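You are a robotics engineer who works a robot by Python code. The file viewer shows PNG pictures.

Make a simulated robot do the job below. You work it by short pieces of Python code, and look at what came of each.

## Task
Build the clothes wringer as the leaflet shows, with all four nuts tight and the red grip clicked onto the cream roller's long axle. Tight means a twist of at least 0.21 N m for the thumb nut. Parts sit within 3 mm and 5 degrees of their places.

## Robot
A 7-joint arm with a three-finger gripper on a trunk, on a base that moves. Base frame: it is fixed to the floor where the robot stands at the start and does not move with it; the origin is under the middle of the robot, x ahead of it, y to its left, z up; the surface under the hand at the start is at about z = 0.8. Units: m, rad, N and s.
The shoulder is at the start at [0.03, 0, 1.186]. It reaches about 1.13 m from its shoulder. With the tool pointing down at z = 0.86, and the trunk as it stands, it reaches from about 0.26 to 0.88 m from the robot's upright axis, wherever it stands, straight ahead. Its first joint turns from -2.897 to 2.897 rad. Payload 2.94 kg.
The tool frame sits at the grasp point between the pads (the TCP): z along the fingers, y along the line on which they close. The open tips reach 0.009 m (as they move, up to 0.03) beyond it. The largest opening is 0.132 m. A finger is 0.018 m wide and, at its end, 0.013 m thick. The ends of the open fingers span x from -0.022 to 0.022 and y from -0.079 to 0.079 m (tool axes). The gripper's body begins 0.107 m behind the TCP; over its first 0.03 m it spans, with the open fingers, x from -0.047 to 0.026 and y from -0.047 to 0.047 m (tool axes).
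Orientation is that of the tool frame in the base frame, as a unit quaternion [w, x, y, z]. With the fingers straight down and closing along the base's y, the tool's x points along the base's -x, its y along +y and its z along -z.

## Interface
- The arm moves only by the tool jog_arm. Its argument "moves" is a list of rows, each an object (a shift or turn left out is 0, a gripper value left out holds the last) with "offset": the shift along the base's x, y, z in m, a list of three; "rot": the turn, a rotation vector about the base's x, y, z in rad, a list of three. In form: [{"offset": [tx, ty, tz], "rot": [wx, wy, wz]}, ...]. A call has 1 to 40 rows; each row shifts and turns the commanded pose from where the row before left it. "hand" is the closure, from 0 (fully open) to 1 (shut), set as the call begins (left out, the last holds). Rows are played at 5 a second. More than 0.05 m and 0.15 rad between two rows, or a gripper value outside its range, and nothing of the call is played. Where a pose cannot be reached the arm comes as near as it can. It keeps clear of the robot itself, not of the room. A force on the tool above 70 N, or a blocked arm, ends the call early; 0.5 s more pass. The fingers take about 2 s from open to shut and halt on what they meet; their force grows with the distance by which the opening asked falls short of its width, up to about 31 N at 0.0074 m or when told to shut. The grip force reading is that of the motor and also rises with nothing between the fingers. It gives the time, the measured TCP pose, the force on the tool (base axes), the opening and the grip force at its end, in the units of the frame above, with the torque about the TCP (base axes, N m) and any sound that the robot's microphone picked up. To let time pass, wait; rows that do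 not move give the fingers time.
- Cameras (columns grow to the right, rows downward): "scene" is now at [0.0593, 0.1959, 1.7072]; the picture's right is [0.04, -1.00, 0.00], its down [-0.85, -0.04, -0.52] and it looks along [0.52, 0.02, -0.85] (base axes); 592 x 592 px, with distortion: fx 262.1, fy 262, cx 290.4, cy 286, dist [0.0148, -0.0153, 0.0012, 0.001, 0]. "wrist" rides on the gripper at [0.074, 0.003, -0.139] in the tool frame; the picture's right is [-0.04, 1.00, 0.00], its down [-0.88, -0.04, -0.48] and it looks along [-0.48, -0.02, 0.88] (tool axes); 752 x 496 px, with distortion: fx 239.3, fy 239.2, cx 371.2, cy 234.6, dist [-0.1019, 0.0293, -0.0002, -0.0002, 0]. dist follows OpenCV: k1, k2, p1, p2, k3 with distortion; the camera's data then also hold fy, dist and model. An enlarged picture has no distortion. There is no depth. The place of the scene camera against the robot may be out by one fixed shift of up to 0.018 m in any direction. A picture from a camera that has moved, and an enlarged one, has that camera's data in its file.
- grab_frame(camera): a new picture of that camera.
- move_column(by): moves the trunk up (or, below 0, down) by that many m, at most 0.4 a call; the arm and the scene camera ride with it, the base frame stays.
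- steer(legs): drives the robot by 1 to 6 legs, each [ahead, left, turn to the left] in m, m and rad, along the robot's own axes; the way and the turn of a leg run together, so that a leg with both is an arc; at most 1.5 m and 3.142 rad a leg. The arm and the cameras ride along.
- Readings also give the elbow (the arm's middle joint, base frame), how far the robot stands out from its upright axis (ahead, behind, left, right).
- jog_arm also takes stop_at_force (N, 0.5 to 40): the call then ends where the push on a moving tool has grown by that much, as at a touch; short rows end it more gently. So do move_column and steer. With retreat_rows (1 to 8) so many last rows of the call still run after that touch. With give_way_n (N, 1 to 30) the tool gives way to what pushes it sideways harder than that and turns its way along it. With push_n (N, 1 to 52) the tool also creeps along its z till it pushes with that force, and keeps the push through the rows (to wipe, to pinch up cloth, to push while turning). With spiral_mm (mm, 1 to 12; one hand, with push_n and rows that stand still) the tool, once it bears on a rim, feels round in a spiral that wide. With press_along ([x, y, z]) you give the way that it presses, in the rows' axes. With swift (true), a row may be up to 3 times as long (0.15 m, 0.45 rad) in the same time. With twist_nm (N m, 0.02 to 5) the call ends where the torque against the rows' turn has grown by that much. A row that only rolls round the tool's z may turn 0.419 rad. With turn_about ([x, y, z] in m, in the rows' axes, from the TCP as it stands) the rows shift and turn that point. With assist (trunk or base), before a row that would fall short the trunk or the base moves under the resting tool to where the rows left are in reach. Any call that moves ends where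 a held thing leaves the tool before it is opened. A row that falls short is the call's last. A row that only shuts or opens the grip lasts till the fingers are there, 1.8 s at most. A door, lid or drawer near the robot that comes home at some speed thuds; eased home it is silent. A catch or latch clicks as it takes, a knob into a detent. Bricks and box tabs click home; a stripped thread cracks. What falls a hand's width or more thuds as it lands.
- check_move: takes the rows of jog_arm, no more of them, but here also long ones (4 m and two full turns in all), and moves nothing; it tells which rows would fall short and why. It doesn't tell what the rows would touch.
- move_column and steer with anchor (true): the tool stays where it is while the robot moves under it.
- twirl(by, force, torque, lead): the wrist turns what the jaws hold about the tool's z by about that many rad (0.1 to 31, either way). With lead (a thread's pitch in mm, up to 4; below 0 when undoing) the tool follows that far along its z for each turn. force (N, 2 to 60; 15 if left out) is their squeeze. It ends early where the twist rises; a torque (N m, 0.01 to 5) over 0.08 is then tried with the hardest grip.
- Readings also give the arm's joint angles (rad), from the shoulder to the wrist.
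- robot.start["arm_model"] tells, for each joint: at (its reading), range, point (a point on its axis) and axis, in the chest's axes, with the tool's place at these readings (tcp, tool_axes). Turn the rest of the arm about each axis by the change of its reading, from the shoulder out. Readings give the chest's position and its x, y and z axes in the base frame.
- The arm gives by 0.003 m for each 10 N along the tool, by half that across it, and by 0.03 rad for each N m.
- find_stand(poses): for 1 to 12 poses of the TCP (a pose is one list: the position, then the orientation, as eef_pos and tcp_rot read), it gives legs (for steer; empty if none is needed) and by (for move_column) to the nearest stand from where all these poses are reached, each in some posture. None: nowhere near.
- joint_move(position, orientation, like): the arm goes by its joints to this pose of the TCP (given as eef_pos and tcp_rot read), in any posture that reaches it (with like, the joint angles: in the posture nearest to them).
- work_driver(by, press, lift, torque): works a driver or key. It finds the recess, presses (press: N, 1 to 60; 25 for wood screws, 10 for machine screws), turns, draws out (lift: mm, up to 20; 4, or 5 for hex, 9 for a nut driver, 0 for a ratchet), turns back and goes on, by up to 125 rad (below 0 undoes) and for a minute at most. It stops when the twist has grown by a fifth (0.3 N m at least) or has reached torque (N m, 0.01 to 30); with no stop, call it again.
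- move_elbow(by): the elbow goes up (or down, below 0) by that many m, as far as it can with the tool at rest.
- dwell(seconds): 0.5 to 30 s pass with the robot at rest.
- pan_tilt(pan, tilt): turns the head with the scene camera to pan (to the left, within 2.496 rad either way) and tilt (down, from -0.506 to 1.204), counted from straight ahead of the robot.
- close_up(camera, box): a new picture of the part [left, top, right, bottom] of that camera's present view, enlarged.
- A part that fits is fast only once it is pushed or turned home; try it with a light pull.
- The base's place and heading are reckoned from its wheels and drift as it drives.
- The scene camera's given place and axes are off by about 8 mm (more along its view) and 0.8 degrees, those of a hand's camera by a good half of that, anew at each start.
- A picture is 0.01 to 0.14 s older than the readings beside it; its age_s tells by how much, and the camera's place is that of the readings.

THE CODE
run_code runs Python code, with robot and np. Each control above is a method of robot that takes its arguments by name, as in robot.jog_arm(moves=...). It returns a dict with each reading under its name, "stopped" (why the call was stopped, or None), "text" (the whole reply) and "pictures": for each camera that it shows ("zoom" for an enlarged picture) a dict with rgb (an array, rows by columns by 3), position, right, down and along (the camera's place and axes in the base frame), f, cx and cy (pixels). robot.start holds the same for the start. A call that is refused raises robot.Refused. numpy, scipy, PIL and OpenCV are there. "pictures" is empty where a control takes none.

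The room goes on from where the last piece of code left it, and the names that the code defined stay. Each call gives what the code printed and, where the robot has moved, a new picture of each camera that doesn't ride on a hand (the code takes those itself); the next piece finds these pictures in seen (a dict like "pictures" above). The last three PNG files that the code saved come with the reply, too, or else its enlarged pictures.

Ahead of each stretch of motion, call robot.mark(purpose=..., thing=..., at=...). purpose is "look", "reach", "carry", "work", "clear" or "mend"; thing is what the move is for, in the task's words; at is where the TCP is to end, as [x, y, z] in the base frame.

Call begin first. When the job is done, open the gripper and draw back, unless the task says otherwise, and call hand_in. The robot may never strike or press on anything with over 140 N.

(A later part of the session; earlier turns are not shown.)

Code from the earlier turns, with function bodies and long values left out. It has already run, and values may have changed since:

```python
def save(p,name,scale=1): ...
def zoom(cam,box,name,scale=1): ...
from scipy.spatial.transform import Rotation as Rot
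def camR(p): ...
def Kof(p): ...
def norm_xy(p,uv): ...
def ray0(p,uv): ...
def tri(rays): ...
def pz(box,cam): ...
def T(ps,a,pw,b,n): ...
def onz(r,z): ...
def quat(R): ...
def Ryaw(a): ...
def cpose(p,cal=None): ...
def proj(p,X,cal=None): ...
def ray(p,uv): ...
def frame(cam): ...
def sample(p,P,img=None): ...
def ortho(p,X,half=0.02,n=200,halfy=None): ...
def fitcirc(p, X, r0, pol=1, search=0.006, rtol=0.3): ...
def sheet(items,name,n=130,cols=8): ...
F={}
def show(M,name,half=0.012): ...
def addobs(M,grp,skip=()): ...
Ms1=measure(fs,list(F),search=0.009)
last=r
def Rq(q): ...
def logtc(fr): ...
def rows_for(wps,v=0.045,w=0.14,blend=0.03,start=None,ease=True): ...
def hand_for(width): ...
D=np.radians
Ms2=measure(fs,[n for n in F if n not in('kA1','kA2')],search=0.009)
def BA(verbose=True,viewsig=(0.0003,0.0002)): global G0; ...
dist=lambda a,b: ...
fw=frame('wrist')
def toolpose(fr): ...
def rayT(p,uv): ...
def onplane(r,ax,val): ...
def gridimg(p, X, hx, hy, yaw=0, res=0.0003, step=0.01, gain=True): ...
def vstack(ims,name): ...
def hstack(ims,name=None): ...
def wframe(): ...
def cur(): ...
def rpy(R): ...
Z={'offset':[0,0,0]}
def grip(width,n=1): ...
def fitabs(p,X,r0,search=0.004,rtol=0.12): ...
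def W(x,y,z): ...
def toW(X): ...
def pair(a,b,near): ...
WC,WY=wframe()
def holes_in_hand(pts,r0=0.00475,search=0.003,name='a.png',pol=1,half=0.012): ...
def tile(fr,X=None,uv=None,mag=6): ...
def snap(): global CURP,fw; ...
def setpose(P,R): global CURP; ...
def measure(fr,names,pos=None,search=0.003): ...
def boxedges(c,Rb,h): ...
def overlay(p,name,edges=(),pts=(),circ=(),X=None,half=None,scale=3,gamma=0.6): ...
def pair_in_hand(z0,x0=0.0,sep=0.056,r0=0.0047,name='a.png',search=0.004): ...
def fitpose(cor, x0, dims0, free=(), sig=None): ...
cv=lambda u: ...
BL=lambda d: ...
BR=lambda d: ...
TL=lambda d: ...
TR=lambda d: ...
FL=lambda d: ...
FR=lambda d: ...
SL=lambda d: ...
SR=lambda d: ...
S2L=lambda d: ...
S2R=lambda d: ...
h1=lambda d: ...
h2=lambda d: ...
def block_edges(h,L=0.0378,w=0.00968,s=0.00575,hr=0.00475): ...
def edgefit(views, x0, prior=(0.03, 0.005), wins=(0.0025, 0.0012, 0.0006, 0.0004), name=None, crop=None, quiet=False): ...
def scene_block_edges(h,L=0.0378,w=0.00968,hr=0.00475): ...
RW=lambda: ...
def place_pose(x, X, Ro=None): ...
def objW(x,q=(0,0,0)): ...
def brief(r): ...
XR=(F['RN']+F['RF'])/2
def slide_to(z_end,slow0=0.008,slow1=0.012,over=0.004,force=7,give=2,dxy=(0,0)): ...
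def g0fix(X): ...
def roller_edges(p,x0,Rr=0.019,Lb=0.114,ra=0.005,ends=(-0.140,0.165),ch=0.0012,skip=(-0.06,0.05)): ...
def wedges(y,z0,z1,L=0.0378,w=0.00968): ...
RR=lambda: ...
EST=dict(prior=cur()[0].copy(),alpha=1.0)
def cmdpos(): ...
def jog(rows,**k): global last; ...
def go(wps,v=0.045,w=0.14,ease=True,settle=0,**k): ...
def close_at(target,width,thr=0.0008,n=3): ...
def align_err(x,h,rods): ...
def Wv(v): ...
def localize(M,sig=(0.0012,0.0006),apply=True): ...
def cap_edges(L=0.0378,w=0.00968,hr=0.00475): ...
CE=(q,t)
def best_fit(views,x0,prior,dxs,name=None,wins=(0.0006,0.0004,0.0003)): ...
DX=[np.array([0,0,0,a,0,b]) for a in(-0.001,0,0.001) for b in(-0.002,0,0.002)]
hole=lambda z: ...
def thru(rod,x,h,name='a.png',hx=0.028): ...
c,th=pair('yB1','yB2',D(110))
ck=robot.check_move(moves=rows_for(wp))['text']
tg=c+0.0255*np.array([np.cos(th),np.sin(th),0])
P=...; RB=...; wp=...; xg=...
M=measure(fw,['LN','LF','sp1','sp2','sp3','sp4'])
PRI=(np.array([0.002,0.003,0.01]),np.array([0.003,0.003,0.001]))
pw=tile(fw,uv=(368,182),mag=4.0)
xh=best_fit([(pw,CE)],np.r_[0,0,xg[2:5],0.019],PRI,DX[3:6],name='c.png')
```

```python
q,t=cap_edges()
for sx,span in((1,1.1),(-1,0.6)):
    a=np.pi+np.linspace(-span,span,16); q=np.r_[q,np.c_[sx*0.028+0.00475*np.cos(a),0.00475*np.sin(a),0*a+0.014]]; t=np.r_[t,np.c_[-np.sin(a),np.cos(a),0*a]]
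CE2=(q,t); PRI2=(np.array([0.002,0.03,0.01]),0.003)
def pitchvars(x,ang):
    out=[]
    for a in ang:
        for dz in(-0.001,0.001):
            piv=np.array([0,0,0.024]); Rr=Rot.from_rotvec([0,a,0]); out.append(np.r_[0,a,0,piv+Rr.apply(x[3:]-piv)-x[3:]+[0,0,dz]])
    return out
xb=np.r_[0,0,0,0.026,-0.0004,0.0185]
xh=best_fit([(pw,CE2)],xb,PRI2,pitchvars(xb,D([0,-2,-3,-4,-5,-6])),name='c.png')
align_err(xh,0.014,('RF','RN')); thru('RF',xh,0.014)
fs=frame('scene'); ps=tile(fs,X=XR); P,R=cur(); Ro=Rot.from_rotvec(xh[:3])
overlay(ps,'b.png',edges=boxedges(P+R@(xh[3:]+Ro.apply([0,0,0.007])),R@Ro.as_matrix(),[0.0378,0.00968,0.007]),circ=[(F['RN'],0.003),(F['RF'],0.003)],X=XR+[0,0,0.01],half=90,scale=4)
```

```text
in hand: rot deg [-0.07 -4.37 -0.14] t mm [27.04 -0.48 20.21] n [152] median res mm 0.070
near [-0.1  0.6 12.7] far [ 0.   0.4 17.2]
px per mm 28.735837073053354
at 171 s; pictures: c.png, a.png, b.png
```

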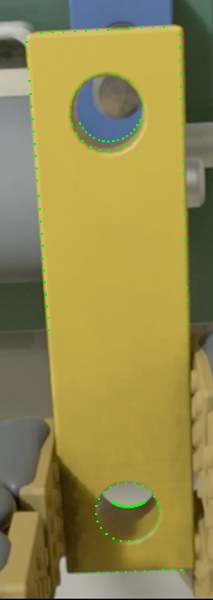

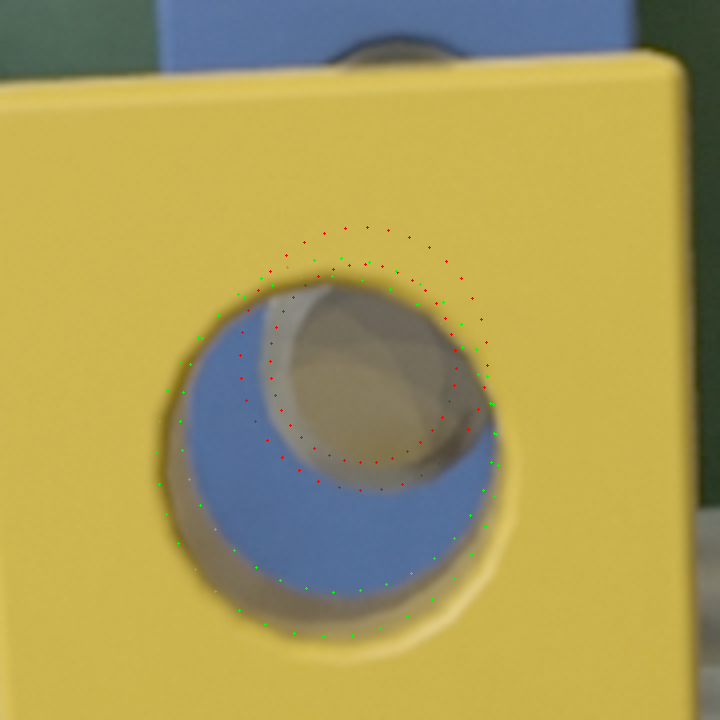

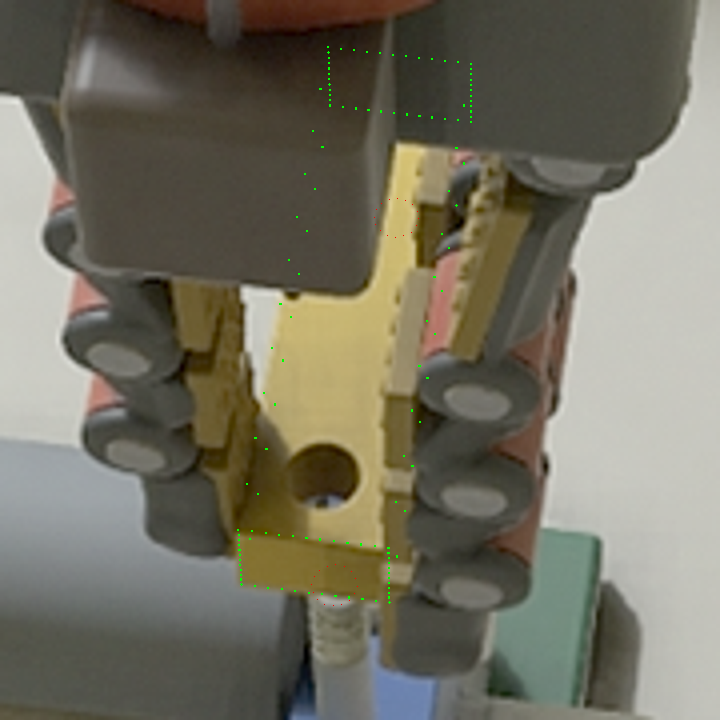

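```python
P,R=cur(); setpose(P+[0,0.0006,0],R); xh=np.r_[0,D(-4.0),D(-0.05),0.0269,-0.00045,0.0202]
go([place_pose(xh,XR+[0,0,0.014+0.005],RB())],v=0.01)
M=measure(fw,['LN','LF','sp1','sp2','sp3']); localize(M)
pw=tile(fw,uv=(368,182),mag=4.0); x2=best_fit([(pw,CE2)],xh,PRI2,pitchvars(xh,D([1,0,-1,-2])),name='c.png')
align_err(x2,0.014,('RF','RN')); thru('RF',x2,0.014)
```

```text
t=173.0 P [0.5261 0.4057 1.0045] W [-0.0266 -0.1258] rpy [ -0.04   4.18 174.82] F [-1.2, 0.6, -0.2] M [0.0, 0.01, -0.02] w 0.0199 g 27.1 stop:  []
   err mm [ 1.6 -0.8  0.4]
pose correction mm [-1.09 -0.8  -0.54] +- [0.14 0.39 0.07] rot mrad [-1.78  0.73 -0.77] res {'LN': 0.3, 'LF': 0.1, 'sp1': 0.1, 'sp2': 0.2, 'sp3': 0.3}
in hand: rot deg [-0.07 -4.77 -0.14] t mm [27.12 -0.54 20.42] n [152] median res mm 0.064
near [ 0.8 -1.3  4.5] far [ 0.7 -1.6  5. ]
px per mm 30.051222698681123
at 173 s; pictures: scene, c.png, a.png
```

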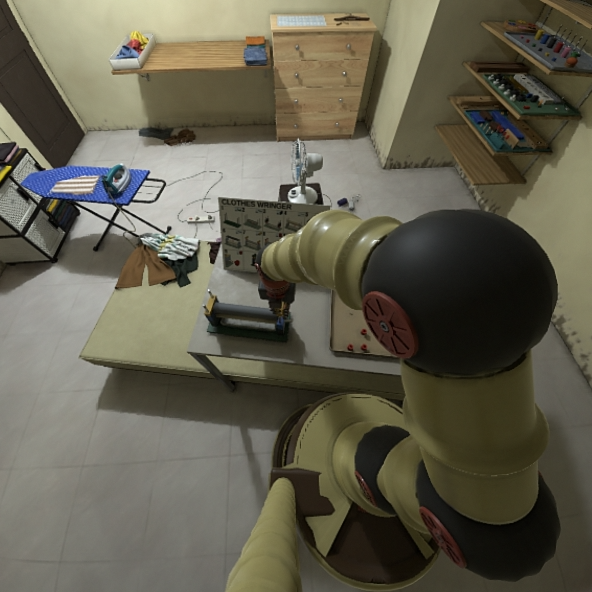

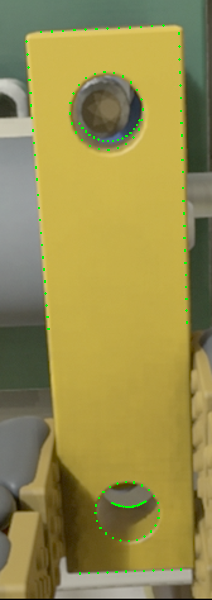

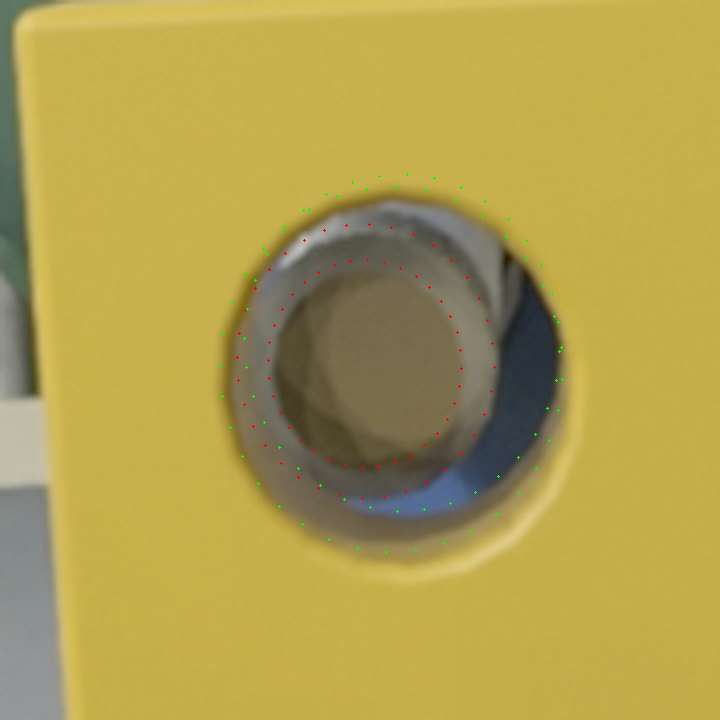

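```python
xh=x2
jog([{'offset':[float(v) for v in np.r_[Wv([-0.0007,0.001]),-0.002]]}])
M=measure(fw,['LN','LF','sp1','sp2','sp3']); localize(M)
ea,eb=align_err(xh,0.014,('RF','RN')); thru('RF',xh,0.014); e=(ea+eb)/2
if np.linalg.norm(e[:2])<0.0011:
    slide_to(0.9040+0.014+xh[5]-0.002,force=6,over=0.006); print(objW(xh,(0,0,0.014)))
    save(tile(fw,uv=(372,210),mag=3),'w.png')
```

```text
t=173.6 P [0.5252 0.406  1.0027] W [-0.0275 -0.1256] rpy [  0.01   4.11 174.8 ] F [0.0, 0.1, 0.1] M [-0.01, 0.05, 0.01] w 0.0199 g 27.6 stop:  []
   err mm [ 0.9 -0.4  0.7]
pose correction mm [-0.95 -1.04 -0.69] +- [0.15 0.43 0.09] rot mrad [-1.61  0.34  0.27] res {'LF': 0.3, 'sp1': 0.3, 'sp2': 0.2, 'sp3': 0.1}
near [ 0.  -1.3  2.6] far [-0.  -1.6  3.1]
px per mm 30.38631975137358
at 174 s; pictures: scene, a.png
```

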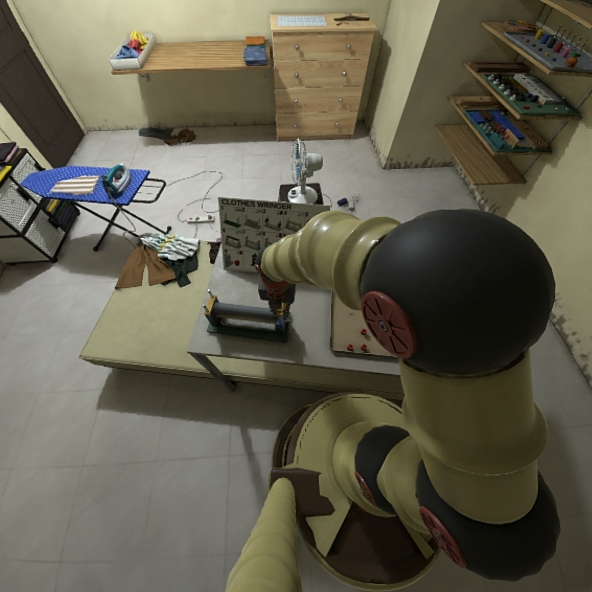

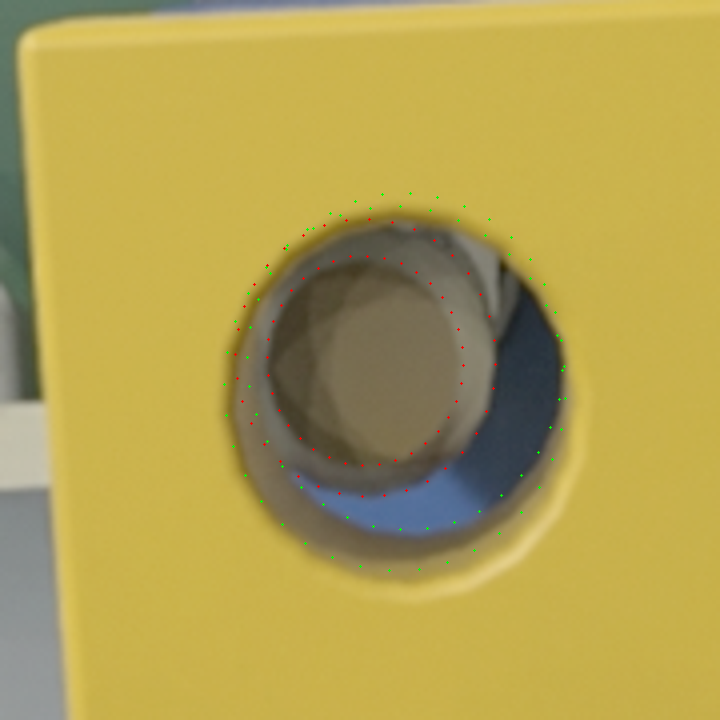

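```python
jog([{'offset':[float(v) for v in np.r_[Wv([0,0.0013]),-0.0005]]}])
M=measure(fw,['LN','LF','sp1','sp2','sp3']); localize(M)
ea,eb=align_err(xh,0.014,('RF','RN')); thru('RF',xh,0.014); e=(ea+eb)/2
if np.linalg.norm(e[:2])<0.0011:
    slide_to(0.9040+0.014+xh[5]-0.002,force=6,over=0.006); print(objW(xh,(0,0,0.014)))
    save(tile(fw,uv=(372,210),mag=3),'w.png')
```

```text
t=174.1 P [0.5243 0.4066 1.0026] W [-0.0285 -0.1251] rpy [  0.07   4.14 174.8 ] F [0.7, 0.8, -0.7] M [0.02, 0.01, 0.03] w 0.0199 g 28.2 stop:  []
   err mm [-0.1 -0.   1. ]
pose correction mm [-0.21  0.   -1.42] +- [0.13 0.32 0.07] rot mrad [-0.31  0.24 -0.41] res {'LN': 0.6, 'LF': 0.4, 'sp1': 0.2, 'sp2': 0.2, 'sp3': 0.3}
near [-0.3  0.3  1.7] far [-0.4  0.   2.2]
px per mm 30.546293673214095
t=178.0 P [0.5251 0.4072 0.9364] W [-0.0277 -0.1243] rpy [  0.05   4.08 174.81] F [-0.6, -0.2, -0.2] M [0.02, 0.01, 0.0] w 0.0199 g 27.6 stop: stopped in row 10: the force on the tool changed by as much as was asked; the commanded pose now lies on the r []
[ 0.0006 -0.1238  0.904 ]
at 178 s; pictures: scene, a.png, w.png
```

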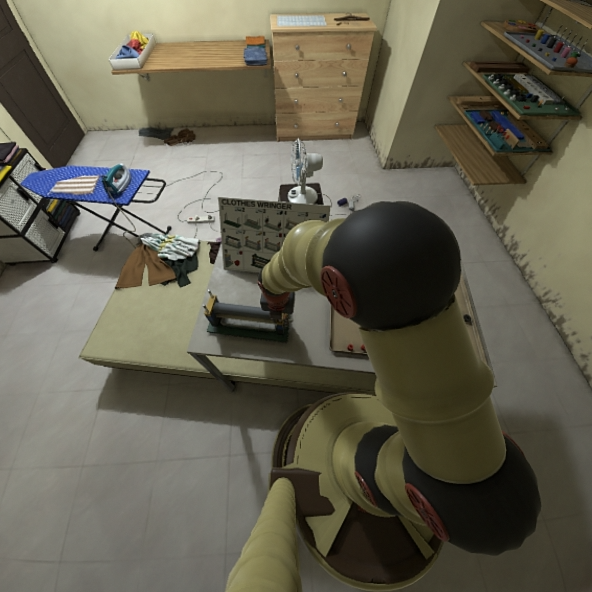

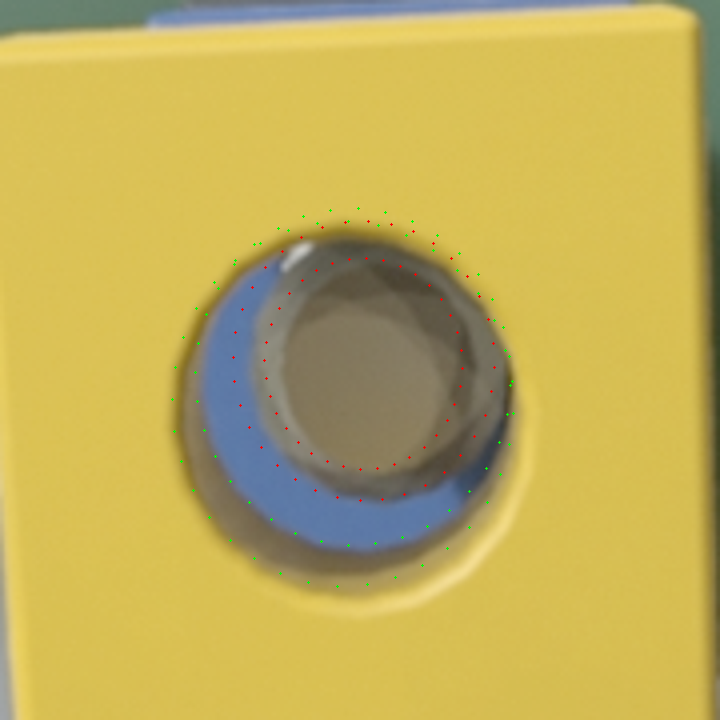

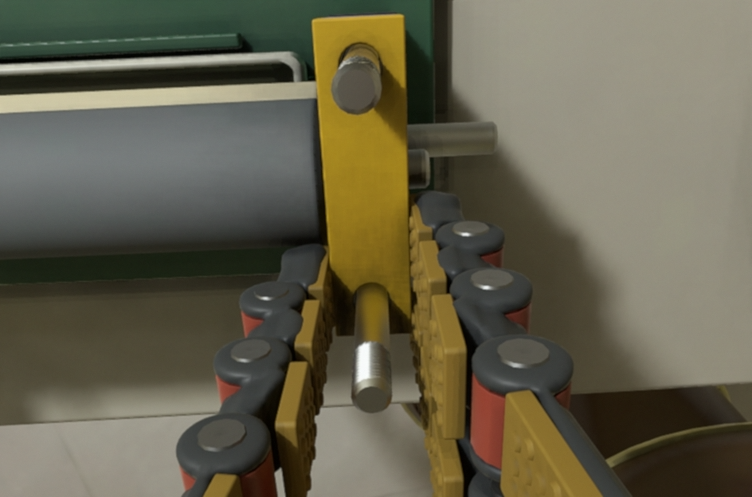

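```python
fs=frame('scene')
a=gridimg(Ms2['sp2']['p'],np.r_[F['sp2'][:2],0.8155],0.04,0.08,0,res=0.0002)
b=gridimg(Ms2['sp4']['p'],np.r_[F['sp4'][:2],0.8155],0.04,0.04,0,res=0.0002)
c_=gridimg(Ms2['nut1']['p'],np.r_[F['nut1'][:2],0.8155],0.04,0.05,0,res=0.0002)
d_=gridimg(Ms1['nut4']['p'],np.r_[F['nut4'][:2],0.8155],0.04,0.035,0,res=0.0002)
e_=gridimg(Ms1['nut3']['p'],np.r_[F['nut3'][:2],0.8155],0.04,0.035,0,res=0.0002)
vstack([hstack([a,b]),hstack([c_,d_,e_])],'a.png')
```

```text
at 178 s; pictures: a.png
```

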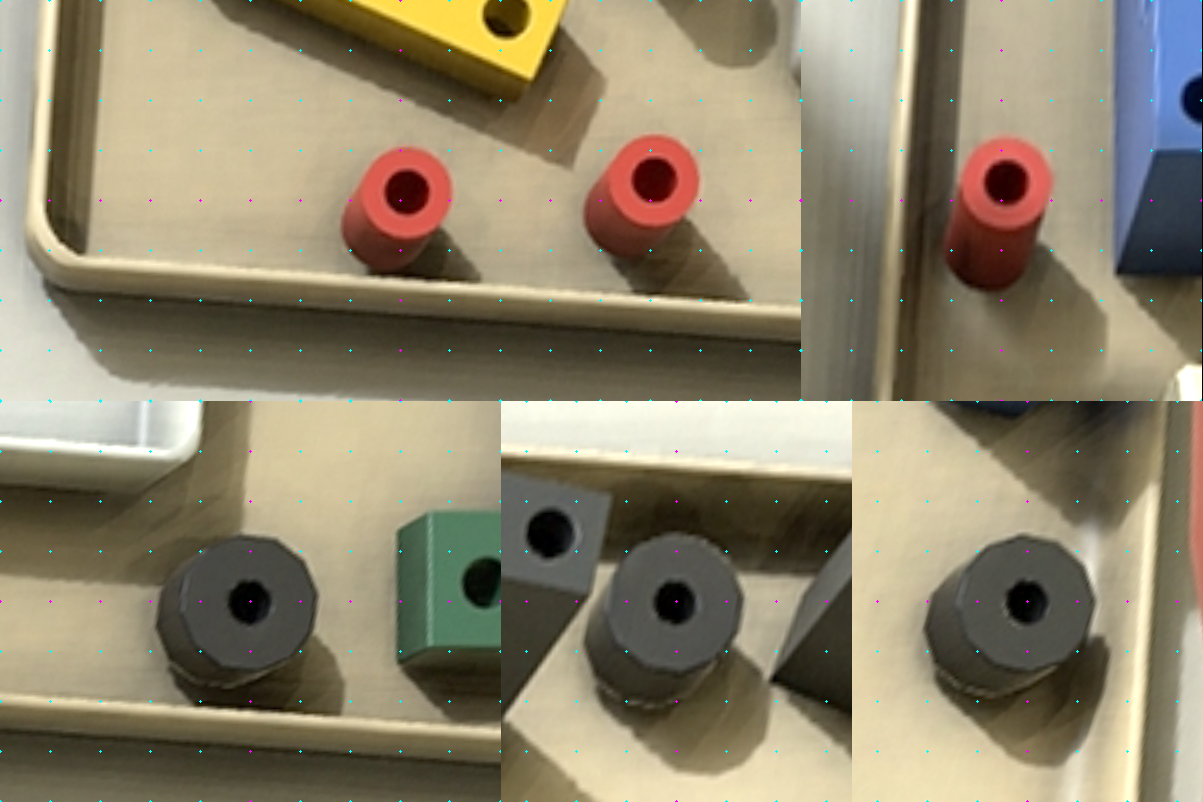

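```python
def pick_target(n,th,x0=0.0,z=0.8355,y0=0.0):
    R=Ryaw(th); X=F[n]-R@np.array([x0,y0,0]); X[2]=z; return X
P,R=cur(); th=D(107.8); tg=pick_target('sp4',th,x0=-0.0015); print(tg)
robot.mark(purpose='clear',thing='second yellow cap',at=[float(P[0]),float(P[1]),1.02])
jog([Z],hand=hand_for(0.027))
robot.mark(purpose='reach',thing='red spacer',at=[float(v) for v in tg])
go([([P[0],P[1],1.025],RB()),([0.62,0.24,1.0],Ryaw(D(140))),([0.73,0.18,0.93],Ryaw(th)),([tg[0],tg[1],0.885],None),([tg[0],tg[1],0.865],None)])
M=measure(fw,['sp4','grip','sp1','sp2','sp3']); show(M,'a.png'); localize(M); print(cur()[0],tg); save(fw,'w.png')
fs=frame('scene'); save(tile(fs,X=W(0,0,0.88),mag=5.5),'s.png',1.5)
```

```text
[0.7724 0.1868 0.8355]
t=179.0 P [0.5252 0.4066 0.9359] W [-0.0276 -0.125 ] rpy [  0.08   4.   174.83] F [-0.6, 0.5, 0.2] M [-0.01, -0.01, 0.0] w 0.0273 g 0.0 stop:  ['mean force: [-0.77, -0.17, 0.69]']
   err mm [ 0.1 -0.6 -0.5]
t=182.2 P [0.7735 0.1878 0.8655] W [ 0.24   -0.3198] rpy [  0.22  -0.05 107.93] F [0.6, 0.6, -0.7] M [-0.01, 0.02, -0.02] w 0.0273 g 0.1 stop:  []
   err mm [1.1 1.  0.5]
pose correction mm [0.47 0.09 0.19] +- [0.16 0.17 0.28] rot mrad [-0.12  0.61  0.24] res {'sp4': 0.2, 'sp1': 0.7, 'sp2': 0.3, 'sp3': 0.7}
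[0.774  0.1878 0.8657] [0.7724 0.1868 0.8355]
at 182 s; pictures: scene, a.png, w.png, s.png
```

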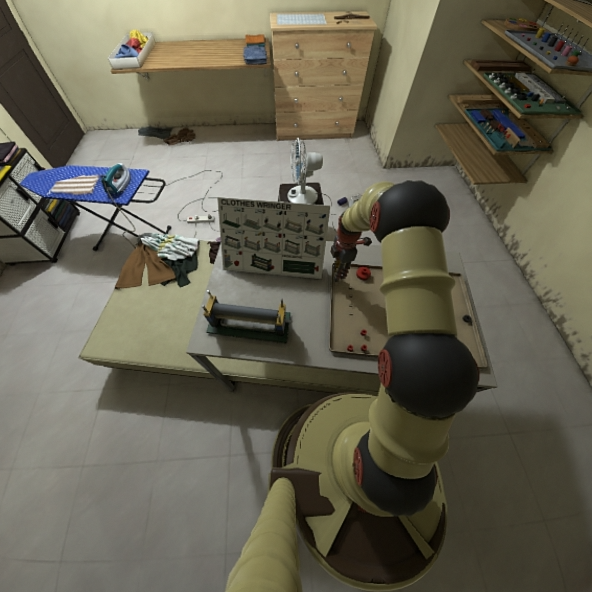

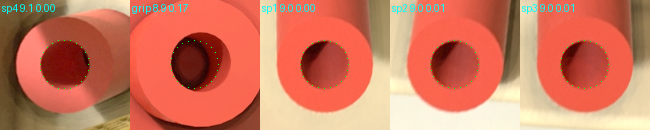

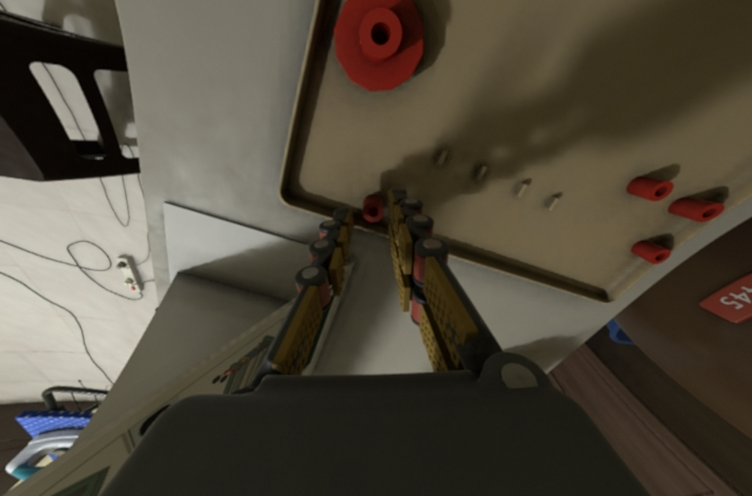

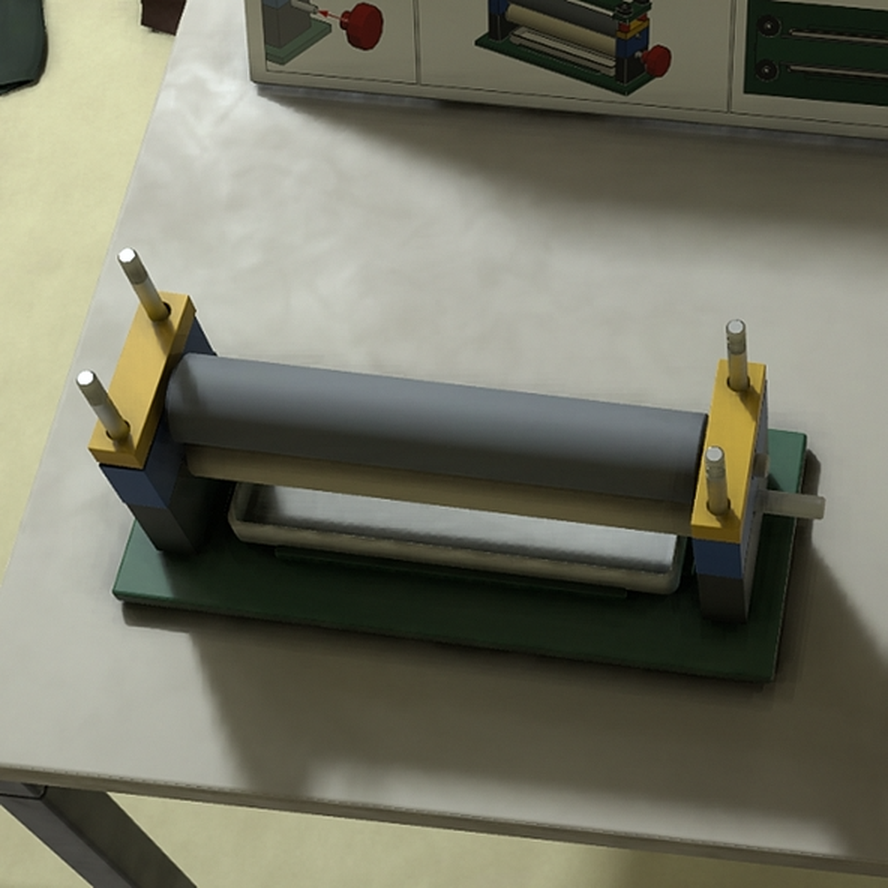

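```python
ps=tile(fs,X=W(0,0,0.90),mag=6)
ed=wedges(0.1247,0.9035,0.9175)+wedges(-0.1247,0.9035,0.9175)
hstack([overlay(ps,None,ed,X=W(0,0.1247,0.91),half=70,scale=5),overlay(ps,None,ed,X=W(0,-0.1247,0.91),half=70,scale=5)],'a.png')
hstack([overlay(ps,None,X=W(0,0.1247,0.91),half=70,scale=5),overlay(ps,None,X=W(0,-0.1247,0.91),half=70,scale=5)],'b.png')
```

```text
at 182 s; pictures: a.png, b.png
```

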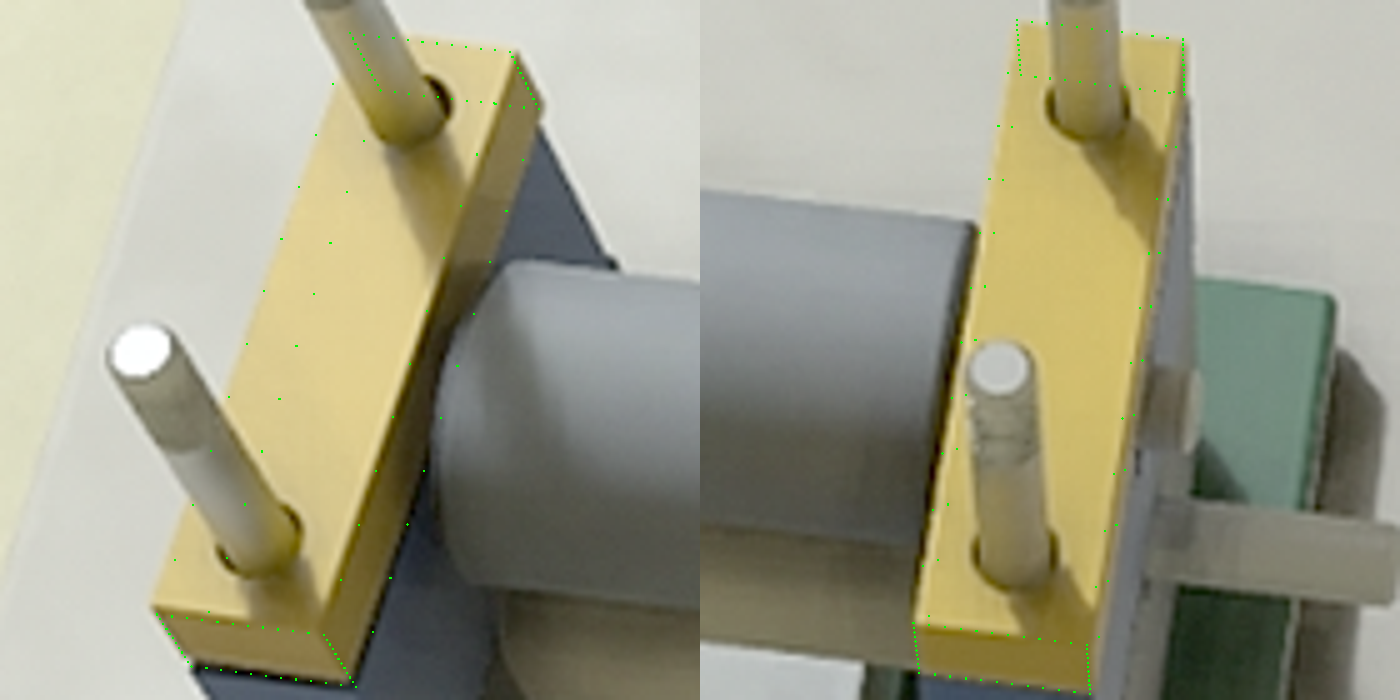

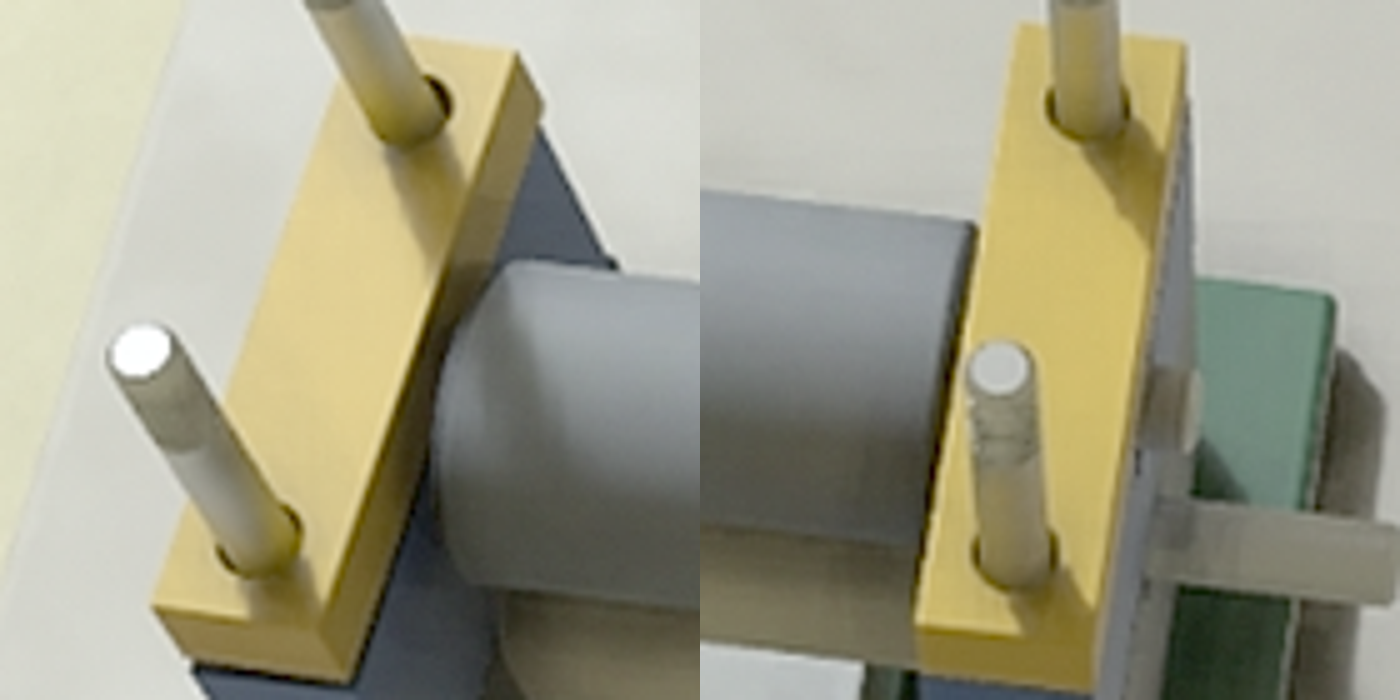

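```python
EST['alpha']=0.7
go([(tg+[0,0,0.018],Ryaw(th),0.01),(tg,None,0.005)],stop_at_force=4,ease=False)
def ring_edges(ro,ri,h,bottom=True):
    a=np.linspace(0,2*np.pi,32,endpoint=False); q=[np.c_[ri*np.cos(a),ri*np.sin(a),0*a]]; t=[np.c_[-np.sin(a),np.cos(a),0*a]]
    b=np.r_[np.linspace(-1.0,1.0,14),np.pi+np.linspace(-1.0,1.0,14)]; q.append(np.c_[ro*np.cos(b),ro*np.sin(b),0*b]); t.append(np.c_[-np.sin(b),np.cos(b),0*b])
    if bottom: b=np.linspace(-1.0,1.0,16); q.append(np.c_[ro*np.cos(b),ro*np.sin(b),0*b+h]); t.append(np.c_[-np.sin(b),np.cos(b),0*b])
    return np.concatenate(q),np.concatenate(t)
SE=ring_edges(0.009,0.0045,0.020)
def spacer_fit(z0,name='a.png',x0=None):
    P,R=cur(); X=P+R@np.array([0,0,z0] if x0 is None else x0[3:]); p=tile(fw,X=X+[0,0,-0.005],mag=6); c=fitcirc(p,X,0.0045,1,0.005 if x0 is None else 0.002)
    x=np.r_[0,0,0,R.T@(c['X']-P)]
    return best_fit([(p,SE)],x,(np.array([0.01,0.05,0.001]),np.array([0.002,0.002,0.0007])),[np.array([0,a,0,0,0,0]) for a in(-0.05,0,0.05)],name=name)
if last['stopped'] is None:
    jog([Z]*3,hand=hand_for(0.008))
    xg=spacer_fit(cur()[0][2]-0.8213)
save(tile(fw,uv=(372,220),mag=4),'w.png')
```

```text
t=183.8 P [0.7721 0.1865 0.8352] W [ 0.2387 -0.3212] rpy [ -0.44   0.16 107.48] F [-0.6, 0.0, -0.5] M [0.03, 0.0, 0.02] w 0.0273 g 0.0 stop:  []
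   err mm [-0.3 -0.3 -0.3]
t=185.4 P [0.7721 0.1863 0.8356] W [ 0.2387 -0.3214] rpy [ -0.36   0.21 107.48] F [0.3, 0.1, 0.0] M [-0.01, -0.03, 0.03] w 0.0174 g 25.5 stop:  ['mean force: [-0.04, -0.15, 0.04]']
   err mm [-0.1 -0.3  0.3]
in hand: rot deg [-0.01 -0.61  0.  ] t mm [-2.72 -0.29 13.84] n [76] median res mm 0.019
at 185 s; pictures: scene, a.png, w.png
```

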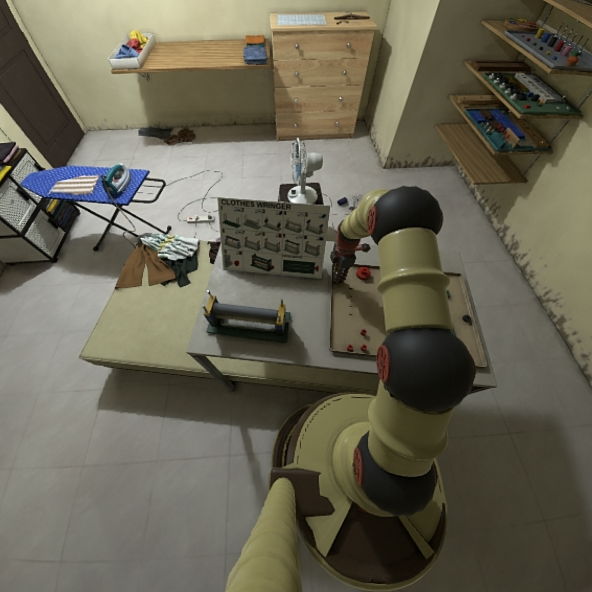

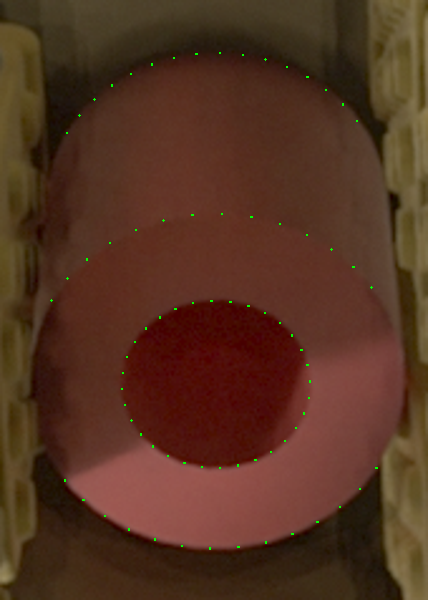

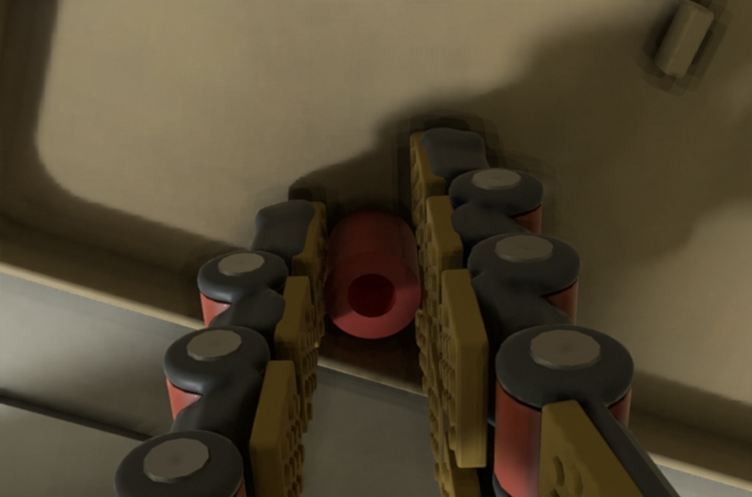

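```python
rod='LN'; tgt,Rt=place_pose(np.r_[0,0,0,xg[3:]],F[rod]+[0,0,0.020+0.014]); P,R=cur()
robot.mark(purpose='carry',thing='red spacer',at=[float(tgt[0]),float(tgt[1]),0.952])
go([(P+[0,0,0.04],None,0.025),([0.68,0.18,0.97],Ryaw(D(75))),([0.60,0.36,1.04],Ryaw(D(35))),(tgt+[0.004,-0.04,0.015],Rt),(tgt,Rt)])
M=measure(fw,['LF','RN','RF','sp1','sp2','sp3']); show(M,'b.png'); localize(M)
xh=spacer_fit(0,x0=xg,name='c.png')
def perr(x,h,rod): e=objW(x,(0,0,h))-toW(F[rod]); print('off mm',np.round(e*1e3,1),'lean',np.round((objW(x)-objW(x,(0,0,h)))[:2]*1e3,1)); return e
perr(xh,0.020,rod); save(tile(fw,uv=(372,210),mag=3),'w.png')
```

```text
t=189.7 P [0.5456 0.6557 1.0138] W [-0.0304  0.1249] rpy [ 0.04  0.14 -5.23] F [-0.3, 0.4, -1.0] M [-0.04, -0.01, 0.0] w 0.0174 g 25.5 stop:  []
   err mm [ 0.2 -0.1 -1. ]
pose correction mm [ 0.72 -0.83 -0.17] +- [0.15 0.16 0.18] rot mrad [-0.49  0.84 -0.32] res {'LF': 0.7, 'RN': 0.5, 'RF': 0.7, 'sp1': 0.2, 'sp2': 0.6}
in hand: rot deg [-0.01 -0.19  0.  ] t mm [-2.97 -0.27 14.22] n [76] median res mm 0.025
off mm [ 1.2 -0.8 12.4] lean [-0. -0.]
at 190 s; pictures: scene, b.png, c.png, w.png
```

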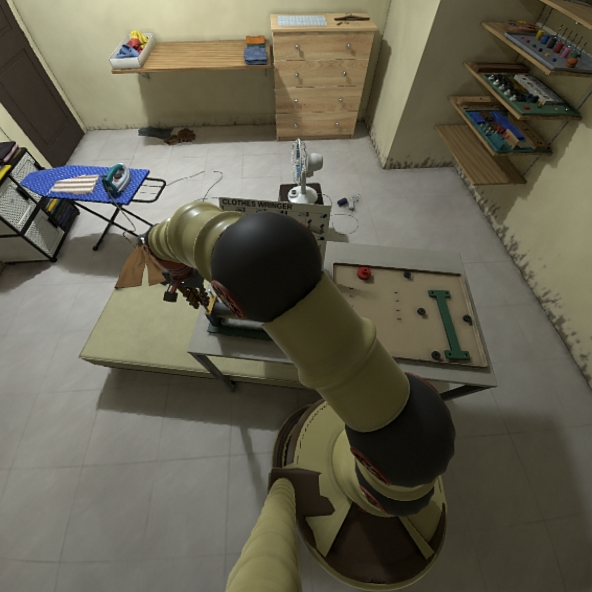

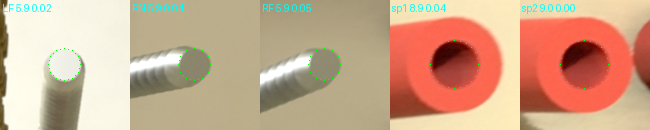

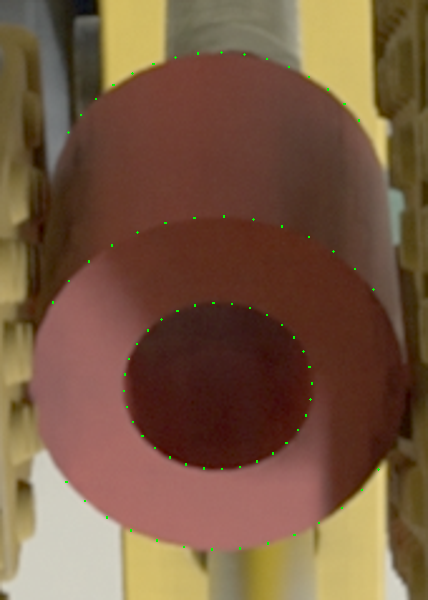

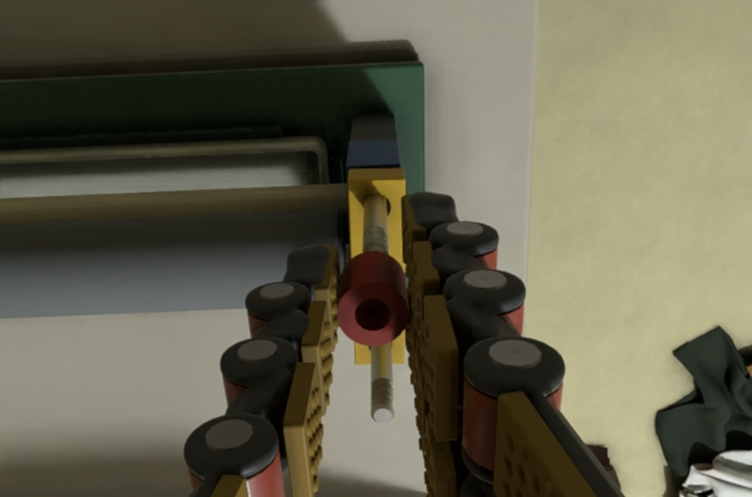

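```python
ed=wedges(0.1247,0.9035,0.9175)+wedges(0.1247,0.8655,0.9035)
overlay(tile(fw,X=W(-0.038,0.1247,0.905),mag=6),'a.png',ed,X=W(-0.038,0.1247,0.905),half=110,scale=4)
def fine(x,h,rod,feats,gap=0.003,tol=0.0007,tries=2):
    e=objW(x,(0,0,h))-toW(F[rod])
    for i in range(tries+1):
        jog([{'offset':[float(v) for v in np.r_[-Wv(e),gap-e[2]]/(2 if i==0 else 1)]}]*(2 if i==0 else 1))
        localize(measure(fw,feats)); e=perr(x,h,rod)
        if np.linalg.norm(e[:2])<tol: return True
        gap=min(gap,e[2])
    return False
ok=fine(xh,0.020,rod,['LF','RN','RF','sp1','sp2'],tol=0.0009)
if ok:
    slide_to(0.9180+0.020+xh[5],force=8,over=0.005); print(objW(xh,(0,0,0.020)))
    overlay(tile(fw,X=W(-0.038,0.1247,0.905),mag=6),'b.png',ed,X=W(-0.038,0.1247,0.905),half=150,scale=3)
```

```text
t=190.5 P [0.5445 0.6567 1.0036] W [-0.0317  0.1258] rpy [-0.09  0.17 -5.19] F [-1.2, -0.7, 0.1] M [-0.03, -0.01, -0.02] w 0.0174 g 24.9 stop:  []
   err mm [-0.1  0.2 -1.5]
pose correction mm [ 0.57 -0.61 -0.57] +- [0.15 0.16 0.18] rot mrad [0.98 0.67 0.05] res {'LF': 0.6, 'RN': 0.6, 'RF': 0.7, 'sp1': 0.1, 'sp2': 0.3}
off mm [-0.2  0.2  1.8] lean [0. 0.]
t=194.2 P [0.5446 0.6571 0.9515] W [-0.0316  0.1263] rpy [-0.1   0.19 -5.15] F [0.2, 0.1, 0.9] M [0.03, -0.01, 0.0] w 0.0174 g 25.8 stop: stopped in row 9: the force on the tool changed by as much as was asked; the commanded pose now lies on the ro []
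[-0.0286  0.1259  0.9173]
at 194 s; pictures: scene, a.png, b.png
```

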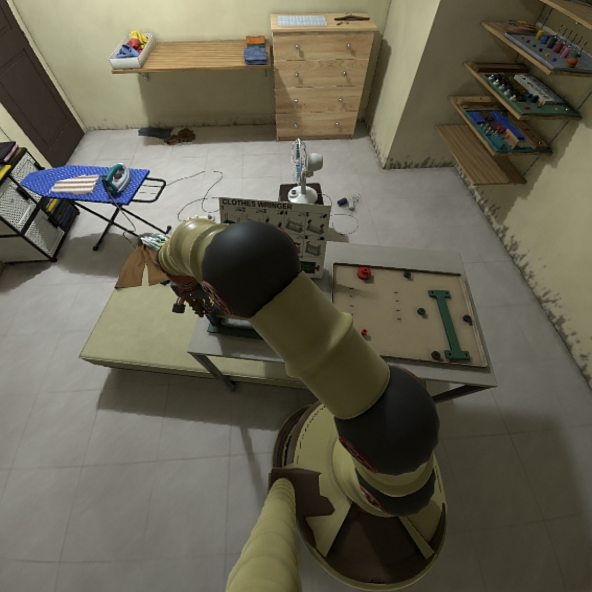

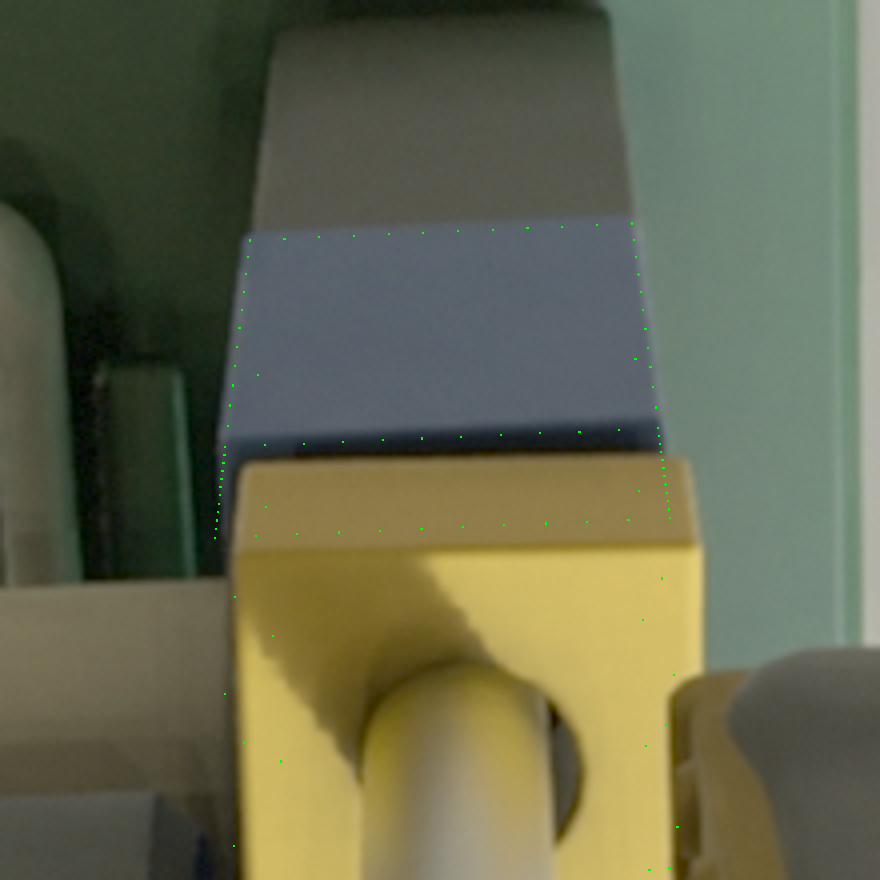

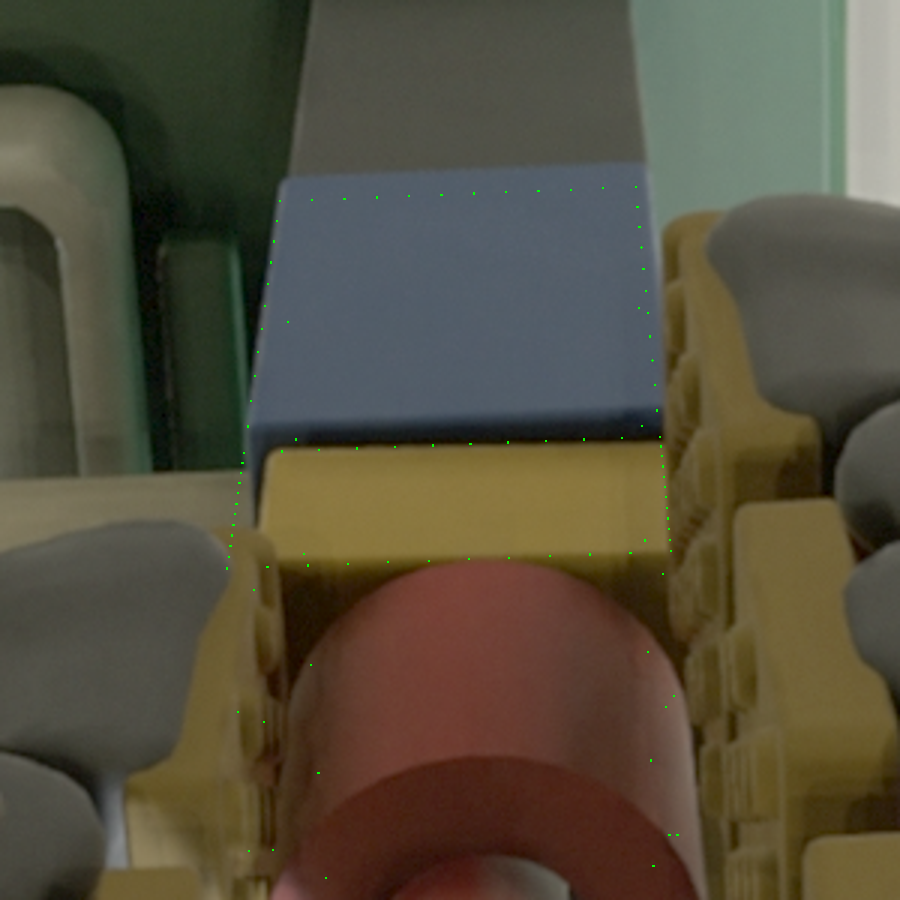

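```python
def leave(thing,width=0.027):
    P,R=cur(); robot.mark(purpose='clear',thing=thing,at=[float(P[0]),float(P[1]),1.02]); jog([Z],hand=hand_for(width)); return cur()
P,R=leave('red spacer'); th=WY; tg=pick_target('sp1',th,x0=0.001)
robot.mark(purpose='reach',thing='second red spacer',at=[float(v) for v in tg])
go([([P[0],P[1],1.02],RW()),([0.54,0.36,1.03],None),([0.538,0.15,0.94],None),([tg[0],tg[1],0.89],None),([tg[0],tg[1],0.865],None)])
M=measure(fw,['sp1','sp2','sp3','grip','nut2','nut1']); localize(M); print(cur()[0],tg)
EST['alpha']=0.6
go([(tg+[0,0,0.0005],Ryaw(th))],v=0.012)
close_at(tg,0.008,thr=0.0015,n=4)
xg=spacer_fit(cur()[0][2]-0.8213)
rod='LF'; tgt,Rt=place_pose(np.r_[0,0,0,xg[3:]],F[rod]+[0,0,0.020+0.014]); P,R=cur()
robot.mark(purpose='carry',thing='second red spacer',at=[float(tgt[0]),float(tgt[1]),0.952])
go([(P+[0,0,0.05],None,0.03),([0.56,0.32,1.035],None),(tgt+[-0.003,-0.04,0.015],Rt),(tgt,Rt)])
M=measure(fw,['LN','RN','RF','sp2','sp3']); show(M,'b.png'); localize(M)
xh=spacer_fit(0,x0=xg,name='c.png'); perr(xh,0.020,rod)
```

```text
t=194.9 P [0.5447 0.6571 0.9515] W [-0.0315  0.1263] rpy [-0.12  0.21 -5.15] F [0.2, -0.4, 0.3] M [0.01, 0.02, -0.03] w 0.0264 g 0.1 stop:  ['mean force: [0.17, 0.06, 0.29]']
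   err mm [ 0.1  0.  -0. ]
t=199.5 P [0.5396 0.1002 0.8646] W [ 0.0152 -0.4287] rpy [ 0.12  0.02 -5.18] F [1.1, 0.1, 0.4] M [0.02, 0.0, -0.06] w 0.0267 g 0.0 stop:  []
   err mm [ 1.3 -2.2 -0.4]
pose correction mm [0.03 0.25 0.14] +- [0.09 0.1  0.22] rot mrad [0.01 0.51 0.94] res {'sp1': 0.2, 'sp2': 0.1, 'sp3': 0.3, 'nut2': 0.4, 'nut1': 0.3}
[0.5396 0.1004 0.8648] [0.5383 0.1024 0.8355]
t=201.5 P [0.5368 0.1027 0.8359] W [ 0.0122 -0.4265] rpy [ 0.23 -0.3  -5.57] F [-0.4, -0.4, 0.7] M [0.0, 0.0, 0.02] w 0.0267 g 0.1 stop:  []
   err mm [-1.5  0.3 -0.1]
t=203.1 P [0.5366 0.103  0.8355] W [ 0.012  -0.4262] rpy [ 0.22 -0.27 -5.57] F [-0.3, -0.7, 0.1] M [0.02, -0.01, 0.04] w 0.016 g 24.6 stop:  ['mean force: [0.07, -0.02, -0.36]']
   err mm [-0.6  0.3 -0.4]
in hand: rot deg [0.01 0.25 0.  ] t mm [-0.35  0.2  14.62] n [76] median res mm 0.034
t=207.0 P [0.6037 0.6517 1.016 ] W [0.0278 0.1264] rpy [-0.21  0.01 -5.48] F [-0.7, -0.1, -0.1] M [0.04, -0.03, 0.04] w 0.016 g 24.1 stop:  []
   err mm [0.4 1.9 0.3]
pose correction mm [ 0.72 -0.35 -0.11] +- [0.14 0.16 0.3 ] rot mrad [0.06 0.11 1.54] res {'LN': 0.3, 'RN': 0.4, 'RF': 0.7}
in hand: rot deg [ 0.04  0.08 -0.  ] t mm [-0.48  0.14 15.04] n [75] median res mm 0.027
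off mm [ 1.   1.4 13.7] lean [0.  0.1]
at 207 s; pictures: scene, a.png, b.png, c.png
```

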